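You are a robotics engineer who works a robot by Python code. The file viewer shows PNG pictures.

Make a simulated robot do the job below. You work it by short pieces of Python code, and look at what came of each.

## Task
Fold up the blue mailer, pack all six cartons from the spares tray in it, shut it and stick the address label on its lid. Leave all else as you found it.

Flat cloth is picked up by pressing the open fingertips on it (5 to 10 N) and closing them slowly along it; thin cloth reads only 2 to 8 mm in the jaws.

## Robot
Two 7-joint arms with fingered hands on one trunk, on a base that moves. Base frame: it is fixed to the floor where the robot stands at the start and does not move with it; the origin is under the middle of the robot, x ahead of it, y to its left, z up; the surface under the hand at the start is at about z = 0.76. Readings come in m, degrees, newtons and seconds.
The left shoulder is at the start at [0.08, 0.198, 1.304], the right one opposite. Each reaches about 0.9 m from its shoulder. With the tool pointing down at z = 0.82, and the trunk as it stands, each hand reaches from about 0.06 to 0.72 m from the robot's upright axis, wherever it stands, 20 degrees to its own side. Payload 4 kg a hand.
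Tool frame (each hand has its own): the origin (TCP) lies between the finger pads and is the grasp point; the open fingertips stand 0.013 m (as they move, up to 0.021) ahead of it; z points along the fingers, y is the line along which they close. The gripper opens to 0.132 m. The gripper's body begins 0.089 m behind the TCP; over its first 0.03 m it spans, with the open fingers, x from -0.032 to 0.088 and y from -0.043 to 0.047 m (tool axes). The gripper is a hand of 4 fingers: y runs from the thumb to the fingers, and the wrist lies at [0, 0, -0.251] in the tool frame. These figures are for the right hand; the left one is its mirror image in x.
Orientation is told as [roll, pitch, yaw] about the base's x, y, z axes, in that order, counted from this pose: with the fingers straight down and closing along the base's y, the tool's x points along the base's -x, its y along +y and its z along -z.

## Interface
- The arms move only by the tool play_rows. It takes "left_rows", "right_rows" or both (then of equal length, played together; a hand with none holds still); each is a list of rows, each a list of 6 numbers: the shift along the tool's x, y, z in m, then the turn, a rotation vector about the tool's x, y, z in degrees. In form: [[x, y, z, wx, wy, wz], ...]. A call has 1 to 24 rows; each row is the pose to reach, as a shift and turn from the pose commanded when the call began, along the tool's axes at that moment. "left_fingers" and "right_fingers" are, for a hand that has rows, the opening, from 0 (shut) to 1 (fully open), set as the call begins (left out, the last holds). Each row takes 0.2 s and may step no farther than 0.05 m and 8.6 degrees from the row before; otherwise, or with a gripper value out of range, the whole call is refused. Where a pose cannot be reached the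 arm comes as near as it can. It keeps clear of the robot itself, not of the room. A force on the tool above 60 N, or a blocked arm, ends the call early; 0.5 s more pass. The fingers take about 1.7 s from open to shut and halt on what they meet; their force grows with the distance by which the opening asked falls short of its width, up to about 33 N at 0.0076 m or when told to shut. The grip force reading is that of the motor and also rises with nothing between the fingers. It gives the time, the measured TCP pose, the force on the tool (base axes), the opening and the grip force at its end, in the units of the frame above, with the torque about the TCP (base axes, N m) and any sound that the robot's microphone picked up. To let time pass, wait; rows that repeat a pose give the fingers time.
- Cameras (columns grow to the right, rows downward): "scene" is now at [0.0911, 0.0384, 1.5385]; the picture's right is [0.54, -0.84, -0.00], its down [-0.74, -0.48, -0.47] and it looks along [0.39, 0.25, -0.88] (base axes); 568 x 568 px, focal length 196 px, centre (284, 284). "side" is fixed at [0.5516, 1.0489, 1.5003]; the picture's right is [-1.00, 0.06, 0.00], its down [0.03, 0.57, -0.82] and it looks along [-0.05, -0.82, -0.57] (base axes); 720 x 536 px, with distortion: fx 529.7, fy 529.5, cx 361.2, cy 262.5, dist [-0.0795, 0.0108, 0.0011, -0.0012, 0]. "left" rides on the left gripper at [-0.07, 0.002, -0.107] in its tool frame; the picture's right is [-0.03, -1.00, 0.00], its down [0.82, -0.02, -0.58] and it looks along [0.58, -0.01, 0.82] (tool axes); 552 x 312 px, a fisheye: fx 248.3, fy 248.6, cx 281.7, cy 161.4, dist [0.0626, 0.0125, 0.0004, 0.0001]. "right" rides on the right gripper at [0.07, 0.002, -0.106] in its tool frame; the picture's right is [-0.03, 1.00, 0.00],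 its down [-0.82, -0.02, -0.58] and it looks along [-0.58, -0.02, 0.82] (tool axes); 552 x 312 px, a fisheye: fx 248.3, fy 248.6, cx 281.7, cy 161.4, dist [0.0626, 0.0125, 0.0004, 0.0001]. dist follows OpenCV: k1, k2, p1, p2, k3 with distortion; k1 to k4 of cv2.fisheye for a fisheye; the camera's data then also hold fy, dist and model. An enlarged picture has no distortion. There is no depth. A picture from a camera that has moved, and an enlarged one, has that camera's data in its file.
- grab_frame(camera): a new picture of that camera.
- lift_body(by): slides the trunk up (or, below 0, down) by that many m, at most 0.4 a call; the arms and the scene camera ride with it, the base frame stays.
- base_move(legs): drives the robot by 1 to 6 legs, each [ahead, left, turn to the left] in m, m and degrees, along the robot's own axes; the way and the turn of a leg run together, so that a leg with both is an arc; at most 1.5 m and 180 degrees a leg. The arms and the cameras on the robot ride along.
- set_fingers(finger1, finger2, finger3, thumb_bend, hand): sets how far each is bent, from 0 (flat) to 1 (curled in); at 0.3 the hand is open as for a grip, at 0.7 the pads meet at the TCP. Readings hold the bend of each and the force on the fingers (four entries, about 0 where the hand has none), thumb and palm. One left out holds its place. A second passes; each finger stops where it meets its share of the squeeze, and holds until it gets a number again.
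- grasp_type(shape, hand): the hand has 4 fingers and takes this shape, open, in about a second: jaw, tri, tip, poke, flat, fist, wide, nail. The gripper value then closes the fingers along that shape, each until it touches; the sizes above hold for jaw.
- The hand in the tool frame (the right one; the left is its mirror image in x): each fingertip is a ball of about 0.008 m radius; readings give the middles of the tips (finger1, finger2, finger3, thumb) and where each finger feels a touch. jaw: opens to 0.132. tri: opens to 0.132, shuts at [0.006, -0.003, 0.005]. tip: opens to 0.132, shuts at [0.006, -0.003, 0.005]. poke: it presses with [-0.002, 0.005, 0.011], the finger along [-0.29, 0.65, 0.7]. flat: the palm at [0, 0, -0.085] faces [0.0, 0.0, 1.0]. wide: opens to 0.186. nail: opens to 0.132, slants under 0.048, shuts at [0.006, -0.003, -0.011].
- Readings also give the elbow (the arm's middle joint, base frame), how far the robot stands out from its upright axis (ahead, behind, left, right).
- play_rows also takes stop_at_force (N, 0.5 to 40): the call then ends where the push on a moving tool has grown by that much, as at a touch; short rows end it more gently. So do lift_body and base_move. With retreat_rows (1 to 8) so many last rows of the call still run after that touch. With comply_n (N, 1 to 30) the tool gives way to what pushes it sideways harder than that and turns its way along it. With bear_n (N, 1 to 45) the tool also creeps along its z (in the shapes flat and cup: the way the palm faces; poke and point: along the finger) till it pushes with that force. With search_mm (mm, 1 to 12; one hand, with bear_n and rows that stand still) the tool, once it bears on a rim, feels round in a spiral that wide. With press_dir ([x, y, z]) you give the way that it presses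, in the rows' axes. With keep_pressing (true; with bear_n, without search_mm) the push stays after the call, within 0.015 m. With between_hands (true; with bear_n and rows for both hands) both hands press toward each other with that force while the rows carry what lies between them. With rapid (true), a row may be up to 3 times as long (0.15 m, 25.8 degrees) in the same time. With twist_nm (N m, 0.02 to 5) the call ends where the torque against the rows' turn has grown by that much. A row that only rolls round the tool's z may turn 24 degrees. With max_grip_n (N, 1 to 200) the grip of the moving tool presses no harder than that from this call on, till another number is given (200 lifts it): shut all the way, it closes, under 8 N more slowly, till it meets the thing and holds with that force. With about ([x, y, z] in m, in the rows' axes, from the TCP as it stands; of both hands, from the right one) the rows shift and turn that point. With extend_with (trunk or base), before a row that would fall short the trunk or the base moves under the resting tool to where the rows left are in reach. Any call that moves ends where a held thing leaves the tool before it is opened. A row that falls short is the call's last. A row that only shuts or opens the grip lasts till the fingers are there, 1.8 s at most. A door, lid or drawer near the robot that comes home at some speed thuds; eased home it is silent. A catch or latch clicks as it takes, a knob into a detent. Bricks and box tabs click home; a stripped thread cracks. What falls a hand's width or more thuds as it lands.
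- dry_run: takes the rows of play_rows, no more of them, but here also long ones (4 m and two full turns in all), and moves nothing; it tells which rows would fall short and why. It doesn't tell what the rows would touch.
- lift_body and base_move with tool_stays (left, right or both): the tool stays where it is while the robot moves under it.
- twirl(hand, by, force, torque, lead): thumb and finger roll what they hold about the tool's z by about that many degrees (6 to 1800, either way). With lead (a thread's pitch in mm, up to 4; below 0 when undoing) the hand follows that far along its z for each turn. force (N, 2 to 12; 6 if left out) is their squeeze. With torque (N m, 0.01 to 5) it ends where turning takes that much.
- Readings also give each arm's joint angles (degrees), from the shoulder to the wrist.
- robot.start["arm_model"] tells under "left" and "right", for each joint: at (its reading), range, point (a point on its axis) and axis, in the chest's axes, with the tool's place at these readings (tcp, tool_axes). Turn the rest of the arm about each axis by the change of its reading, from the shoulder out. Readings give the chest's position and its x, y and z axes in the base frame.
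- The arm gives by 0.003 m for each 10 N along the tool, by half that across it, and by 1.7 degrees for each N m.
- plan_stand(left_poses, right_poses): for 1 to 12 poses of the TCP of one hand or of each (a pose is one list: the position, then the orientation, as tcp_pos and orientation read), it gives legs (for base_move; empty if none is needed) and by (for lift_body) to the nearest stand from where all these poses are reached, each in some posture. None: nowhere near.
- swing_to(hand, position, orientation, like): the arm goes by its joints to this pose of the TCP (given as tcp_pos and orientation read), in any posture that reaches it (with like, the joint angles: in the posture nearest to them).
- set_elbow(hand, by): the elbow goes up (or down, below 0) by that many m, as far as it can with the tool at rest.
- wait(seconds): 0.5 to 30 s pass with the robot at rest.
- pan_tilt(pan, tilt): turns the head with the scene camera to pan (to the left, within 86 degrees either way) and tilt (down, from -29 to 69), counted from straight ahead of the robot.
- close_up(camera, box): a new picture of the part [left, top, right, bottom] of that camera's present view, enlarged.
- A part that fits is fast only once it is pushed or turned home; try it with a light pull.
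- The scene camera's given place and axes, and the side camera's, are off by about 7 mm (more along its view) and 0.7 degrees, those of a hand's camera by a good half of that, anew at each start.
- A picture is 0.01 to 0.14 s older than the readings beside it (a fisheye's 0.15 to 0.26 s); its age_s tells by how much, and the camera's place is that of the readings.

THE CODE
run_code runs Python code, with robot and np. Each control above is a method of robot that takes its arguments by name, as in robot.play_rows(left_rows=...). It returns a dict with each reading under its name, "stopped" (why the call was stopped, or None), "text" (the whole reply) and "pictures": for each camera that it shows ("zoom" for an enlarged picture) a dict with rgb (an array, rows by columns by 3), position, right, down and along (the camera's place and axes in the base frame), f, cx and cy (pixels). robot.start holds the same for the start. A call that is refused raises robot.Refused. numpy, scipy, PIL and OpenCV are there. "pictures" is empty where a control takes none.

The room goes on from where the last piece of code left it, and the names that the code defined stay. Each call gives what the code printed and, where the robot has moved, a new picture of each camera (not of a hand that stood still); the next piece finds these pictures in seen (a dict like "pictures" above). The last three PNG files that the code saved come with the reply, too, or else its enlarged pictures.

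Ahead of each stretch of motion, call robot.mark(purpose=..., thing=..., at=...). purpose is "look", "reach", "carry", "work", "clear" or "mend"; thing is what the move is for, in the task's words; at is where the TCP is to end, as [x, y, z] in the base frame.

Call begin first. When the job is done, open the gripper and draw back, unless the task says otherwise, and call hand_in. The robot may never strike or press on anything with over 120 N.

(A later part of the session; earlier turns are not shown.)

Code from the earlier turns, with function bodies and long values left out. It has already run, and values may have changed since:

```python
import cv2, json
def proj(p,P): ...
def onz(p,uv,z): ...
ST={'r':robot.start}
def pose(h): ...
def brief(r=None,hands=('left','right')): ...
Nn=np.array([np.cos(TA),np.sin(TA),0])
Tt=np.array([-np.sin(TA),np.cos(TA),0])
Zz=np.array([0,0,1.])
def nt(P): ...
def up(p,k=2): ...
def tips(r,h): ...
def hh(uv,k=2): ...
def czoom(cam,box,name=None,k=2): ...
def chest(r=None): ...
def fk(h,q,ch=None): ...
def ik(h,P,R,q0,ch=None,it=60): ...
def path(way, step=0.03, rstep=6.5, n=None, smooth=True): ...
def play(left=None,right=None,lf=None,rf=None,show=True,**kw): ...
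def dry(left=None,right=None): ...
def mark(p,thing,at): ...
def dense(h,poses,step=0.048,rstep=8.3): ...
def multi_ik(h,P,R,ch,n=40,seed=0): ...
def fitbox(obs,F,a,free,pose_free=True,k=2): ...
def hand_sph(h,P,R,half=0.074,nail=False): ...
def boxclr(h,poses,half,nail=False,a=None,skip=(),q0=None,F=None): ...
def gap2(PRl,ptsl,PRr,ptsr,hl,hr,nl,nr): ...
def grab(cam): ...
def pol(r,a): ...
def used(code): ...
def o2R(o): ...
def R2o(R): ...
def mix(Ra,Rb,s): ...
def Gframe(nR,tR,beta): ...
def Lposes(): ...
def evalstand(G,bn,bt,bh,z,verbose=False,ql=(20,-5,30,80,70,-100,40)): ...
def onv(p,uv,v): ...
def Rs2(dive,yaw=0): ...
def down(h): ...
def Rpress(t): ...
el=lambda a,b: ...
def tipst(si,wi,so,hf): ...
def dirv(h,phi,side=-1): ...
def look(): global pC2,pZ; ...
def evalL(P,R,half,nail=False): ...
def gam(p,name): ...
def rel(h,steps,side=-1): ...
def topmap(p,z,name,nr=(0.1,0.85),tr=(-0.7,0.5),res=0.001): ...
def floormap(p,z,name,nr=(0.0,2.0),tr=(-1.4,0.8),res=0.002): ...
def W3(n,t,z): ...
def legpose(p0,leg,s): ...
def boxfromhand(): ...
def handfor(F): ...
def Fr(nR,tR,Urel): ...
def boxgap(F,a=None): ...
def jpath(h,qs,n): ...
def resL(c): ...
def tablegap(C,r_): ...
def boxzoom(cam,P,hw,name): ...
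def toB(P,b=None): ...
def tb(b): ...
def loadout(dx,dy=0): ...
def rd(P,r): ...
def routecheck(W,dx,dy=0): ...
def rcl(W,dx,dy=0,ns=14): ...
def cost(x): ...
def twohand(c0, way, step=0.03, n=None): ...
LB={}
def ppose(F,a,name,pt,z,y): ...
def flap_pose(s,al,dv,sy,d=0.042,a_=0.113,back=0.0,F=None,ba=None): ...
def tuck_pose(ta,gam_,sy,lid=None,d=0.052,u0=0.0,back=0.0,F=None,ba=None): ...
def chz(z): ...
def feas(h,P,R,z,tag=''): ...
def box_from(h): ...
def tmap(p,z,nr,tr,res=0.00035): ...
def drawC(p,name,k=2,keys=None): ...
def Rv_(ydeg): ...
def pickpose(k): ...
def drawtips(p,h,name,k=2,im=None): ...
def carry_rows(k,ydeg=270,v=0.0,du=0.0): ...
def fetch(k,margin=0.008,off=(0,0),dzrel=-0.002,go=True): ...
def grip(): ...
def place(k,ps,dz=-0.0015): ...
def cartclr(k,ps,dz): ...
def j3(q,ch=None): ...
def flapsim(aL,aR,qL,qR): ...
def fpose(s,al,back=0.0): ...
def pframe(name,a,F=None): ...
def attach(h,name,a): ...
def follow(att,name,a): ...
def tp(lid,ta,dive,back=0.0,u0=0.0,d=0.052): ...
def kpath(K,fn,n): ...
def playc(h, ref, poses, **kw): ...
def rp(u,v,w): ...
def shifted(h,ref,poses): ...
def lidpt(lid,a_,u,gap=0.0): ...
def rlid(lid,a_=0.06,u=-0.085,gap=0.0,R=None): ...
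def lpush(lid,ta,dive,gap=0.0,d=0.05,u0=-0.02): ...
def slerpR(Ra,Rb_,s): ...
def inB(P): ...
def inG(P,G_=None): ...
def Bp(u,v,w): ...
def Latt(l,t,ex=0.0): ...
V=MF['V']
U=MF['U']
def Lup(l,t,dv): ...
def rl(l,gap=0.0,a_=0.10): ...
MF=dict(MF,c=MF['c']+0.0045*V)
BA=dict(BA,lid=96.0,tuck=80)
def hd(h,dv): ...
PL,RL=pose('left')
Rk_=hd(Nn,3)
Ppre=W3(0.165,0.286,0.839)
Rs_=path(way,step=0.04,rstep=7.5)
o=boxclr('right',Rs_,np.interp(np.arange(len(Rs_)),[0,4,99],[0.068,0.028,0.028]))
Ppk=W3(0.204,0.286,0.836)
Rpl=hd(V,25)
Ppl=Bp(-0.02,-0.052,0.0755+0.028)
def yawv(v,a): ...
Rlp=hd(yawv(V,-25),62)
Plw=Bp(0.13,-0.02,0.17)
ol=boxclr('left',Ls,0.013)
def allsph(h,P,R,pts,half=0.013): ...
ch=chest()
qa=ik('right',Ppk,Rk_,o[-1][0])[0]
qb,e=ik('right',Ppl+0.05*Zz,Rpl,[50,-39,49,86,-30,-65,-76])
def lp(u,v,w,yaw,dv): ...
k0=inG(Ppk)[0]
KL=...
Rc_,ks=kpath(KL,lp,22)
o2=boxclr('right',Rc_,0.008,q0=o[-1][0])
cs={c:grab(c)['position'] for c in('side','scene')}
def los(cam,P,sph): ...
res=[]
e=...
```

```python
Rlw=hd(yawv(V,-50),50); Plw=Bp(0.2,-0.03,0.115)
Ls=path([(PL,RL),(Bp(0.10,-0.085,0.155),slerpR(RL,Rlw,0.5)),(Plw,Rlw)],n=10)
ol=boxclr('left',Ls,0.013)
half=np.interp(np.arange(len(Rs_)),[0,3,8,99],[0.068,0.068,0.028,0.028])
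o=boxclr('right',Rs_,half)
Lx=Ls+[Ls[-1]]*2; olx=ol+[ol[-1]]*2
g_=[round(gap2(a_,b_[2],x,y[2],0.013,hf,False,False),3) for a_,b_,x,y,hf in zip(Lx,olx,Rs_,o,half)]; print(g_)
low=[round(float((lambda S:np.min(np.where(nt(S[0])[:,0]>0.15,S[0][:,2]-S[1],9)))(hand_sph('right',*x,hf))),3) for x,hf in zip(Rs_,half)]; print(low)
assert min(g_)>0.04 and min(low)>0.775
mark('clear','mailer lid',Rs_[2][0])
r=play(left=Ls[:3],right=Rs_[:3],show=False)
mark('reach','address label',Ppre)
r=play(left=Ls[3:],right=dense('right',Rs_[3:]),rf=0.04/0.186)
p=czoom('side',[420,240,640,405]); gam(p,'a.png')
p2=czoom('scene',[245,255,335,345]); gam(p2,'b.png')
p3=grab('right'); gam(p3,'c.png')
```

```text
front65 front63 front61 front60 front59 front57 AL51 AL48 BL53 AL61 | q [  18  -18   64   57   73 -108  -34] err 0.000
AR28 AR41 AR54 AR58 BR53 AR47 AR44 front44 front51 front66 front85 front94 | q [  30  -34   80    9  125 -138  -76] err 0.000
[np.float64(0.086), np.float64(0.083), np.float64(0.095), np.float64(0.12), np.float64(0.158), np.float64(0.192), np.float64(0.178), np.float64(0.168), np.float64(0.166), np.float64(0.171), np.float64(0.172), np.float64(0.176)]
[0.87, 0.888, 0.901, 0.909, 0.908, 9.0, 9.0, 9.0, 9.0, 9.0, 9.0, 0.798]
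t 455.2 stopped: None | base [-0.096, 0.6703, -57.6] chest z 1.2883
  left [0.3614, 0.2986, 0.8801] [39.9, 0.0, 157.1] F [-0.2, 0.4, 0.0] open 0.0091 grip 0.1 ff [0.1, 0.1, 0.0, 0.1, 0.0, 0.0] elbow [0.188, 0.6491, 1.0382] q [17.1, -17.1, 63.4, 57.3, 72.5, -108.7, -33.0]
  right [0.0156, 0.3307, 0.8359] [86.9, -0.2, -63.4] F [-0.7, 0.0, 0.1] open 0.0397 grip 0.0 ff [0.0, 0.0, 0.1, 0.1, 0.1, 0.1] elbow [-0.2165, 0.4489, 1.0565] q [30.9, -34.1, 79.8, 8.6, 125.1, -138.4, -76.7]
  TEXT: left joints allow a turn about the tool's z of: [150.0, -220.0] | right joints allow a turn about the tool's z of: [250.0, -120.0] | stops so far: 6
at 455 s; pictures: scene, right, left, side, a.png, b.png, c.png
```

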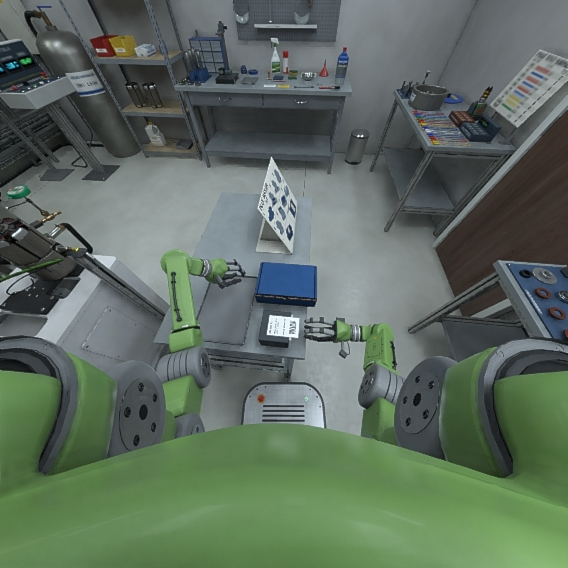

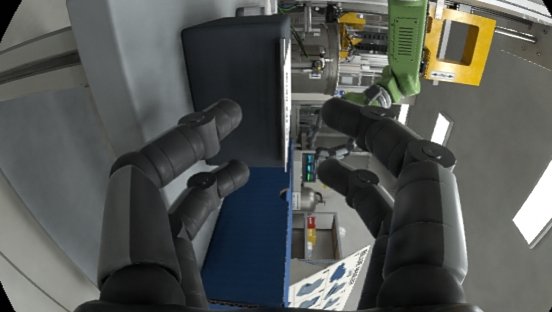

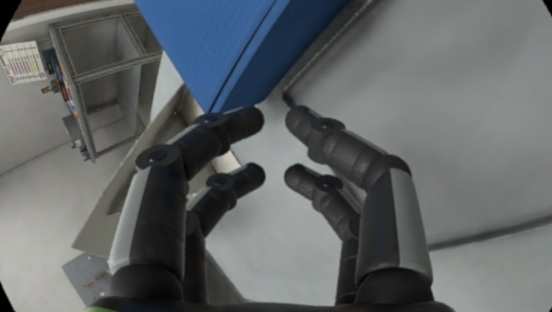

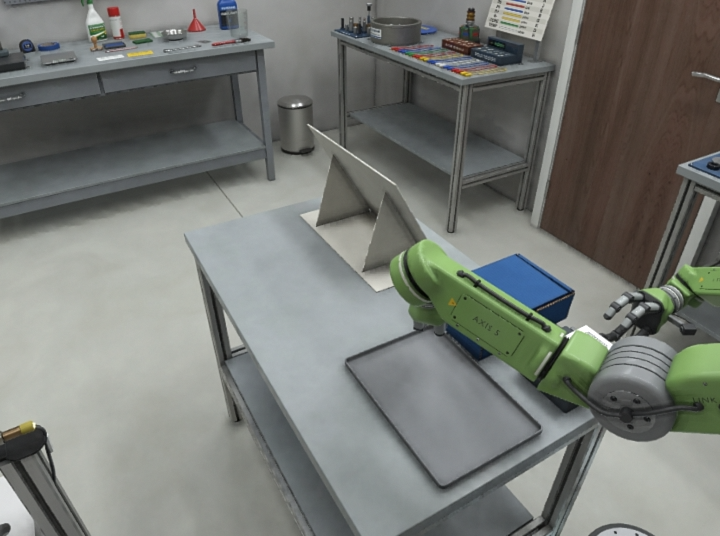

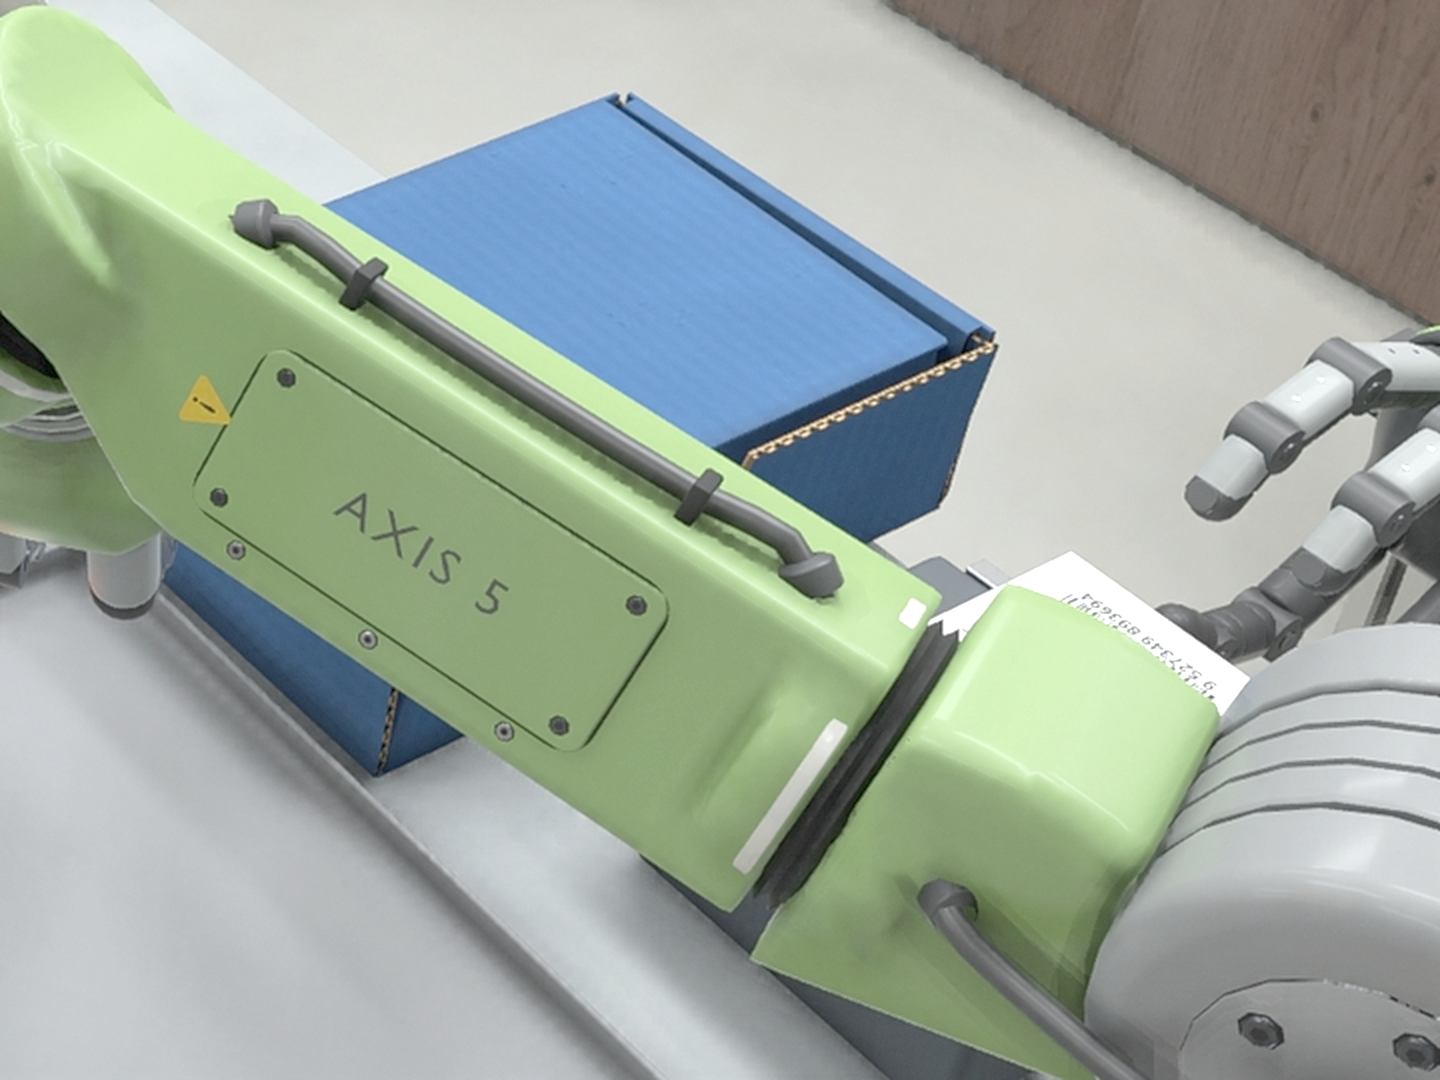

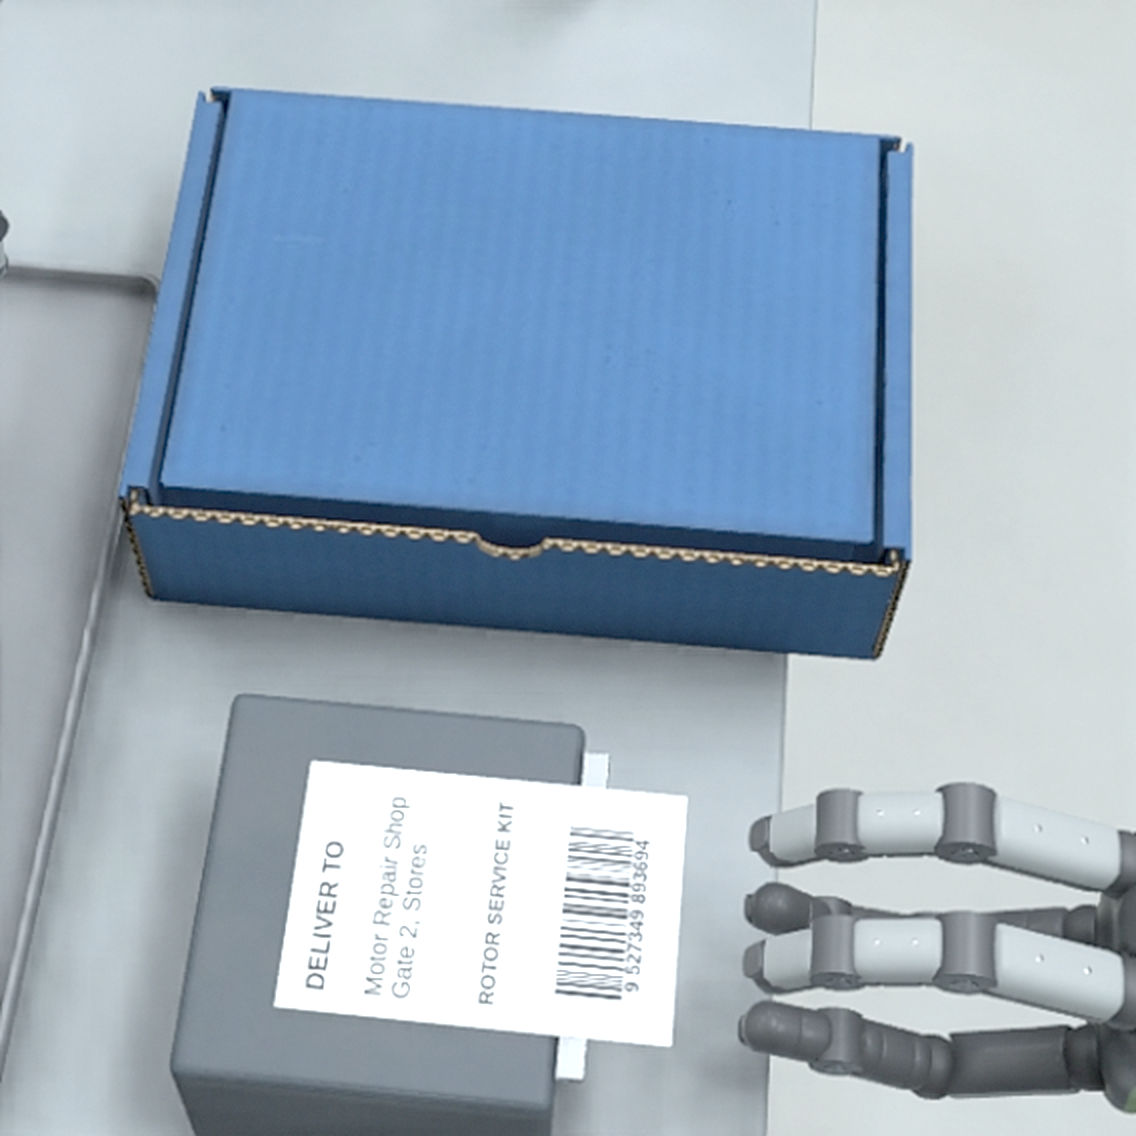

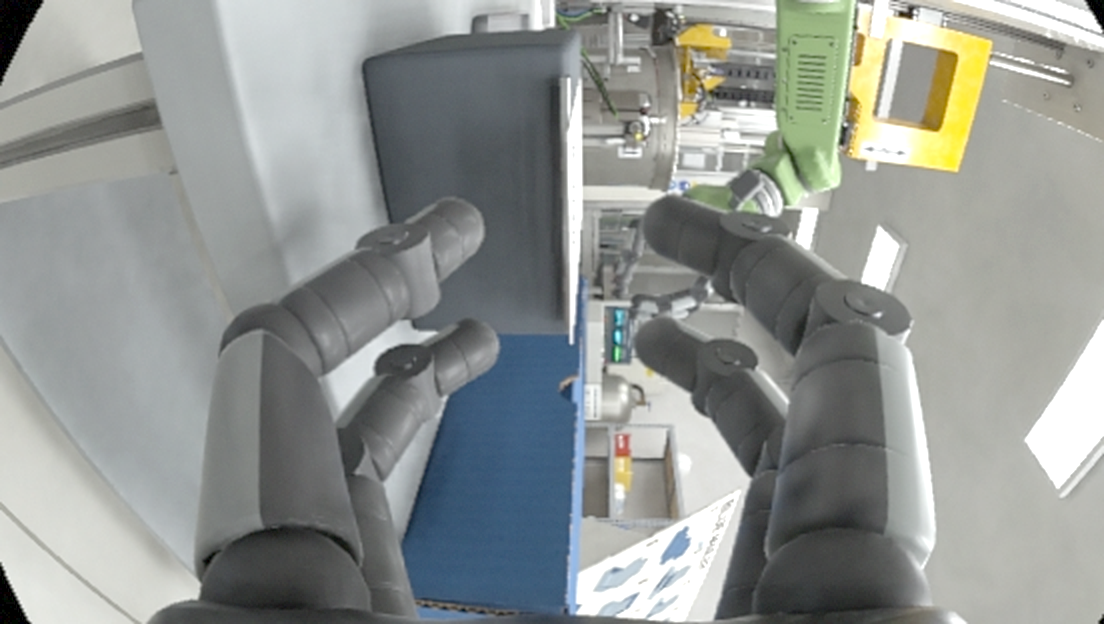

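```python
for nm,xy in dict(A=(274,1006),B=(311,760),C=(688,796),D=(672,1046),barT=(608,754),barL=(584,1080)).items():
    print(nm,np.round(np.array([onz(p2,hh(xy,2),0.836)@x for x in(Nn,Tt)]),4))
print(np.round(tips(r,'right')@np.c_[Nn,Tt,Zz],4))
obs=[(p2,(161,485),'lid',(0.115,0.317),-0.0028),(p2,(874,542),'lid',(-0.115,0.317),-0.0028),(p2,(230,90),'lid',(0.115,0.157),-0.0028),(p2,(881,136),'lid',(-0.115,0.157),-0.0028),
(p2,(150,598),'AL',(0.125,-0.083),-0.0028),(p2,(877,657),'AR',(-0.125,-0.083),-0.0028),(p,(946,345),'lid',(-0.115,0.317),-0.0028),(p,(378,776),'AL',(0.125,-0.083),-0.0028)]
G,b=fitbox(obs,MF,BA,['lid','back']); print(inG(G['c']))
c,Q=pframe('lid',b,G); print(inG([c+Q@np.array([0,y,-0.0028]) for y in(0.157,0.317)],G))
drawtips(p2,'right','b.png')
q=czoom('right',[220,20,340,200]); im=np.ascontiguousarray(np.array(up(q,2)))
for k in 'ABCD':
    uv=(proj(q,LB[k])[0]+.5)*2-.5; cv2.circle(im,(int(uv[0]),int(uv[1])),5,(255,0,0),1)
drawtips(q,'right','c.png',im=im)
```

```text
A [[0.3105]
 [0.3234]]
B [[0.3106]
 [0.2472]]
C [[0.196 ]
 [0.2472]]
D [[0.196 ]
 [0.3234]]
barT [[0.221 ]
 [0.2361]]
barL [[0.2202]
 [0.3356]]
[[0.1693 0.3068 0.8629]
 [0.1692 0.2698 0.8623]
 [0.1666 0.27   0.8074]
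 [0.1673 0.3058 0.8075]]
centre(M0) [ 0.3752 -0.3844] hdg 27.4 {'lid': np.float64(94.5), 'back': np.float64(88.4)} res mm [0.8 1.4 1.2 1.7 0.2 0.  1.4 0.4]
[[ 0.0009 -0.0003  0.    ]]
[[ 0.      0.0835  0.0755]
 [ 0.     -0.0763  0.0675]]
at 455 s; pictures: b.png, c.png
```

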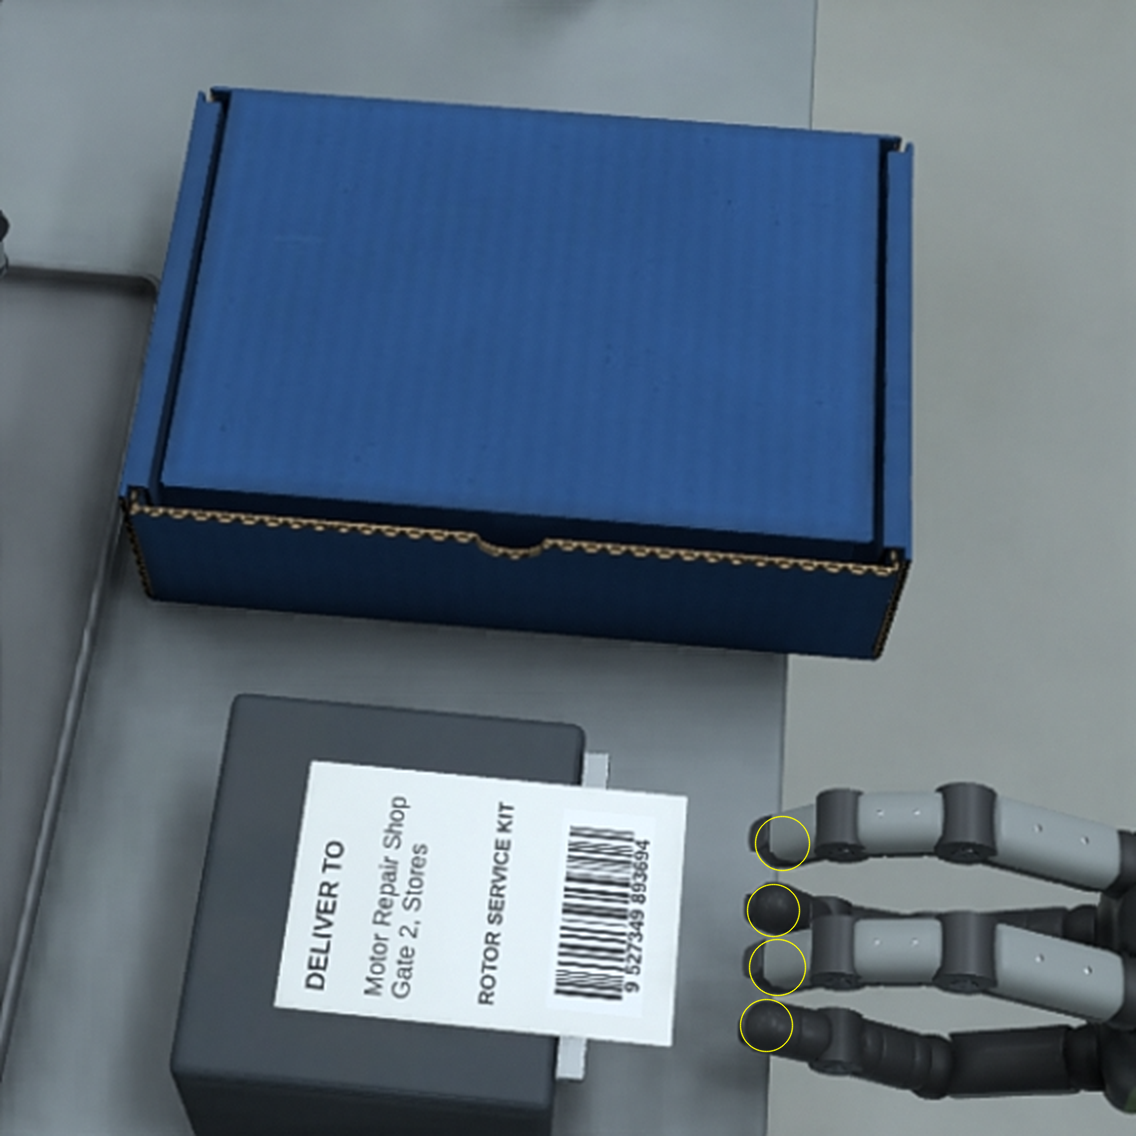

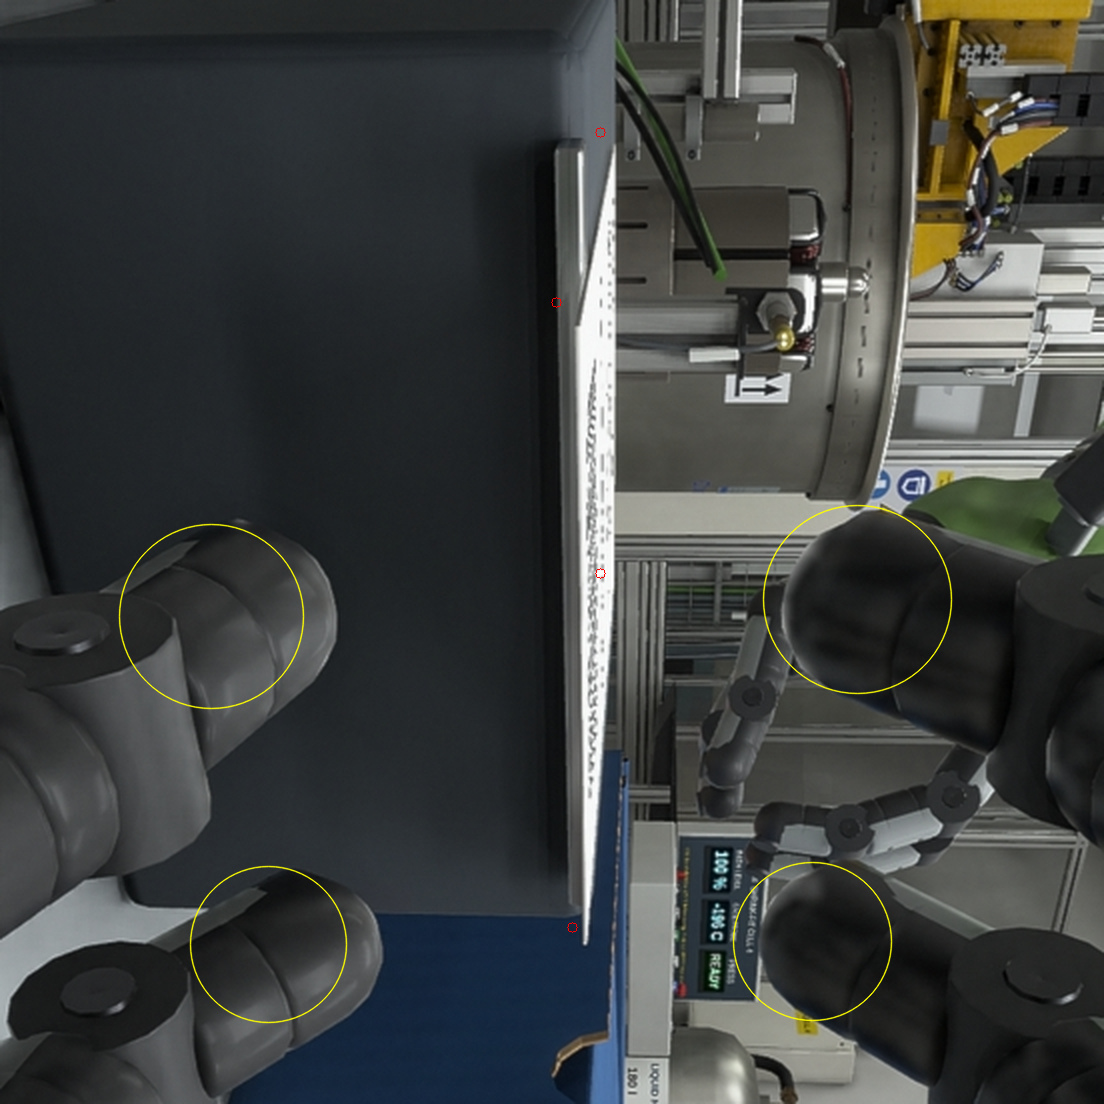

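```python
MF=G; BF=G; BA=b; V=MF['V'];U=MF['U']
Ppk=W3(0.2035,0.2853,0.8365)
mark('reach','address label',Ppk)
PR,RR=pose('right')
r=play(right=path([(PR,RR),(Ppk-0.006*Nn,Rk_)],n=2)+[(Ppk,Rk_)],rf=0.022/0.186)
print(np.round(tips(r,'right')@np.c_[Nn,Tt,Zz],4))
p2=czoom('scene',[262,300,322,360]); drawtips(p2,'right','b.png')
q=czoom('right',[200,40,360,220]); gam(q,'c.png')
```

```text
t 456.8 stopped: None | base [-0.096, 0.6703, -57.6] chest z 1.2883
  left [0.3611, 0.2988, 0.8805] [39.9, 0.1, 157.1] F [-0.3, 0.3, -0.2] open 0.0091 grip 0.0 ff [0.1, 0.1, 0.0, 0.0, 0.0, 0.0] elbow [0.188, 0.6491, 1.0382] q [17.1, -17.1, 63.5, 57.3, 72.6, -108.7, -33.0]
  right [0.053, 0.3449, 0.8372] [87.0, -0.1, -63.2] F [0.7, -0.3, 0.2] open 0.0217 grip 0.1 ff [0.0, 0.1, 0.1, 0.1, 0.0, 0.0] elbow [-0.2117, 0.4589, 1.0559] q [22.8, -37.1, 79.4, 12.9, 123.4, -128.1, -80.9]
  TEXT: right joints allow a turn about the tool's z of: [250.0, -110.0] | stops so far: 6
[[0.2086 0.3025 0.8564]
 [0.2095 0.2653 0.8549]
 [0.2071 0.2655 0.8189]
 [0.2074 0.3021 0.8185]]
at 457 s; pictures: scene, right, side, b.png, c.png
```

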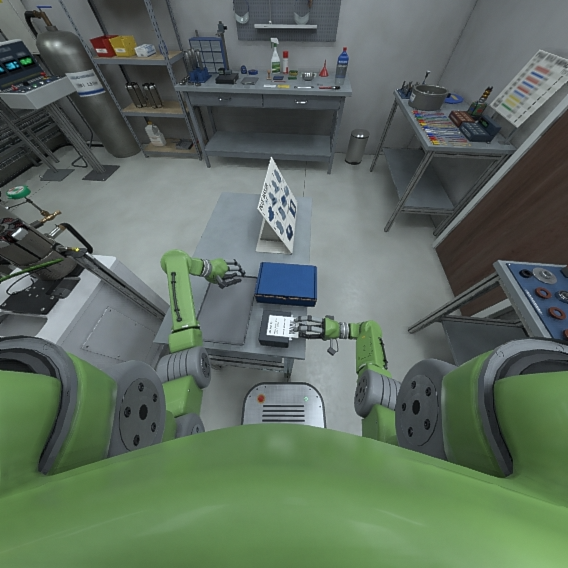

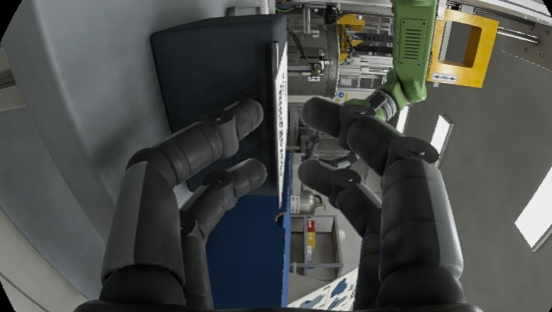

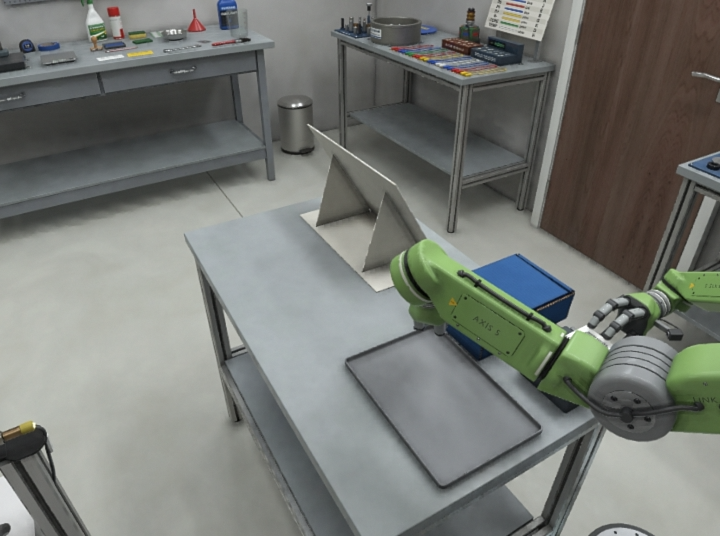

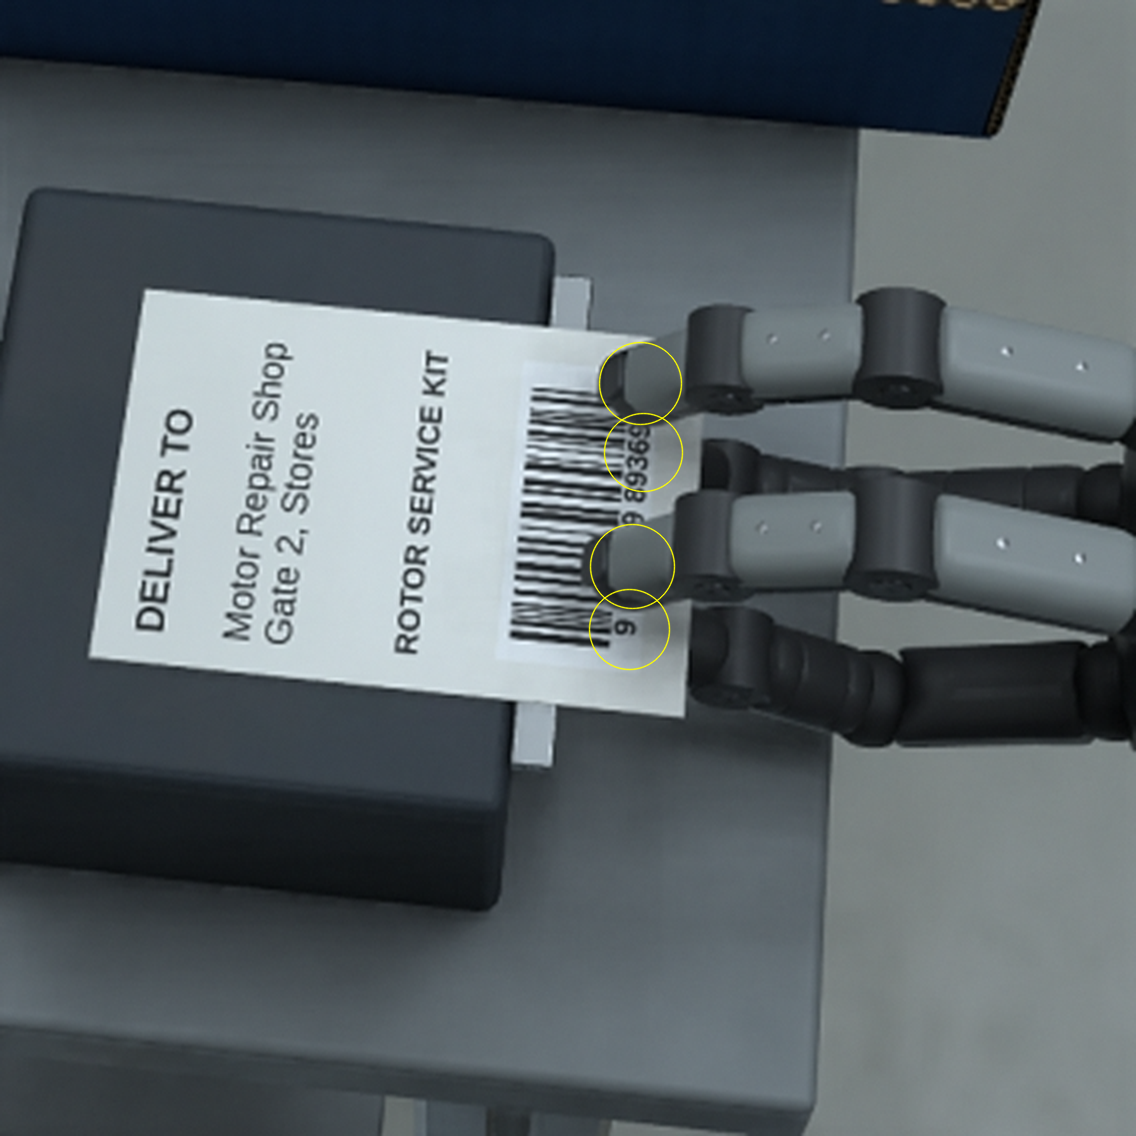

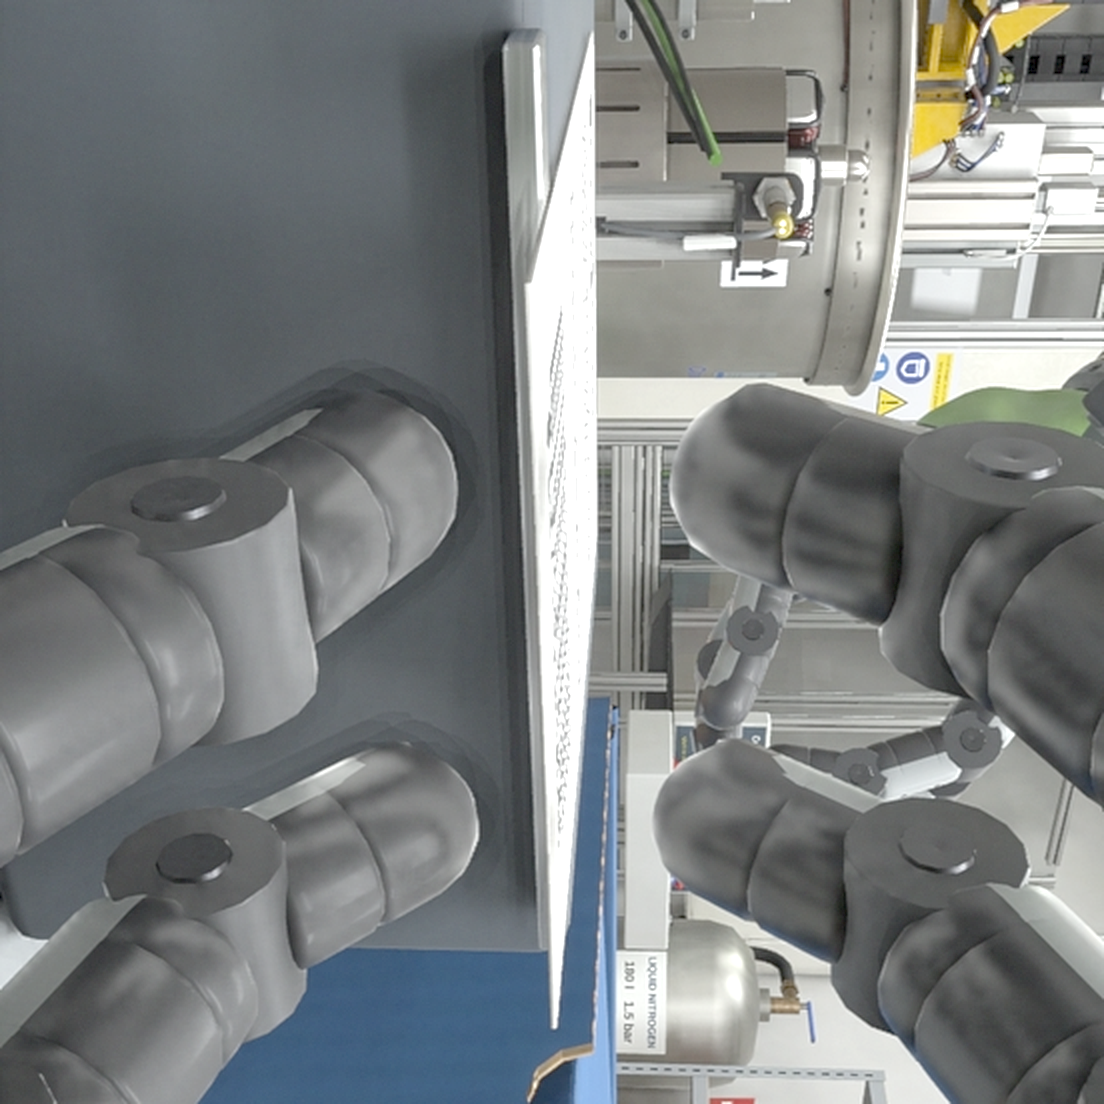

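```python
r=play(right=[pose('right')],rf=0.0,max_grip_n=12,show=False); brief(hands=('right',))
q=czoom('right',[200,40,360,220]); gam(q,'a.png')
PR,RR=pose('right')
tgt=PR-0.014*Nn+0.012*Zz
mark('work','address label',tgt)
r=play(right=path([(PR,RR),(tgt,RR)],n=3),stop_at_force=5)
p2=czoom('scene',[262,300,322,360]); drawtips(p2,'right','b.png')
q=czoom('right',[200,0,380,220]); gam(q,'c.png')
```

```text
t 458.1 stopped: None | base [-0.096, 0.6703, -57.6] chest z 1.2883
  right [0.053, 0.3448, 0.8372] [87.0, -0.1, -63.2] F [0.5, -0.9, -1.0] open 0.0 grip 11.5 ff [5.4, 5.3, 5.5, 0.1, 5.2, 0.1] elbow [-0.2117, 0.4589, 1.0559] q [22.8, -37.1, 79.4, 12.9, 123.4, -128.1, -80.9]
t 459.3 stopped: None | base [-0.096, 0.6703, -57.6] chest z 1.2883
  left [0.3611, 0.2988, 0.8805] [39.9, 0.1, 157.1] F [1.1, -0.1, 0.2] open 0.0091 grip 0.0 ff [0.1, 0.0, 0.0, 0.0, 0.0, 0.0] elbow [0.188, 0.6491, 1.0382] q [17.1, -17.1, 63.5, 57.3, 72.6, -108.7, -33.0]
  right [0.0423, 0.3381, 0.8505] [87.0, -0.1, -63.3] F [0.2, -0.2, -0.3] open 0.0 grip 12.2 ff [10.8, 10.6, 10.6, 0.0, 10.9, 0.0] elbow [-0.2126, 0.4606, 1.0612] q [25.3, -38.8, 83.0, 12.7, 124.8, -132.0, -77.2]
  TEXT: right joints allow a turn about the tool's z of: [250.0, -110.0] | stops so far: 6
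at 459 s; pictures: scene, right, side, a.png, b.png, c.png
```

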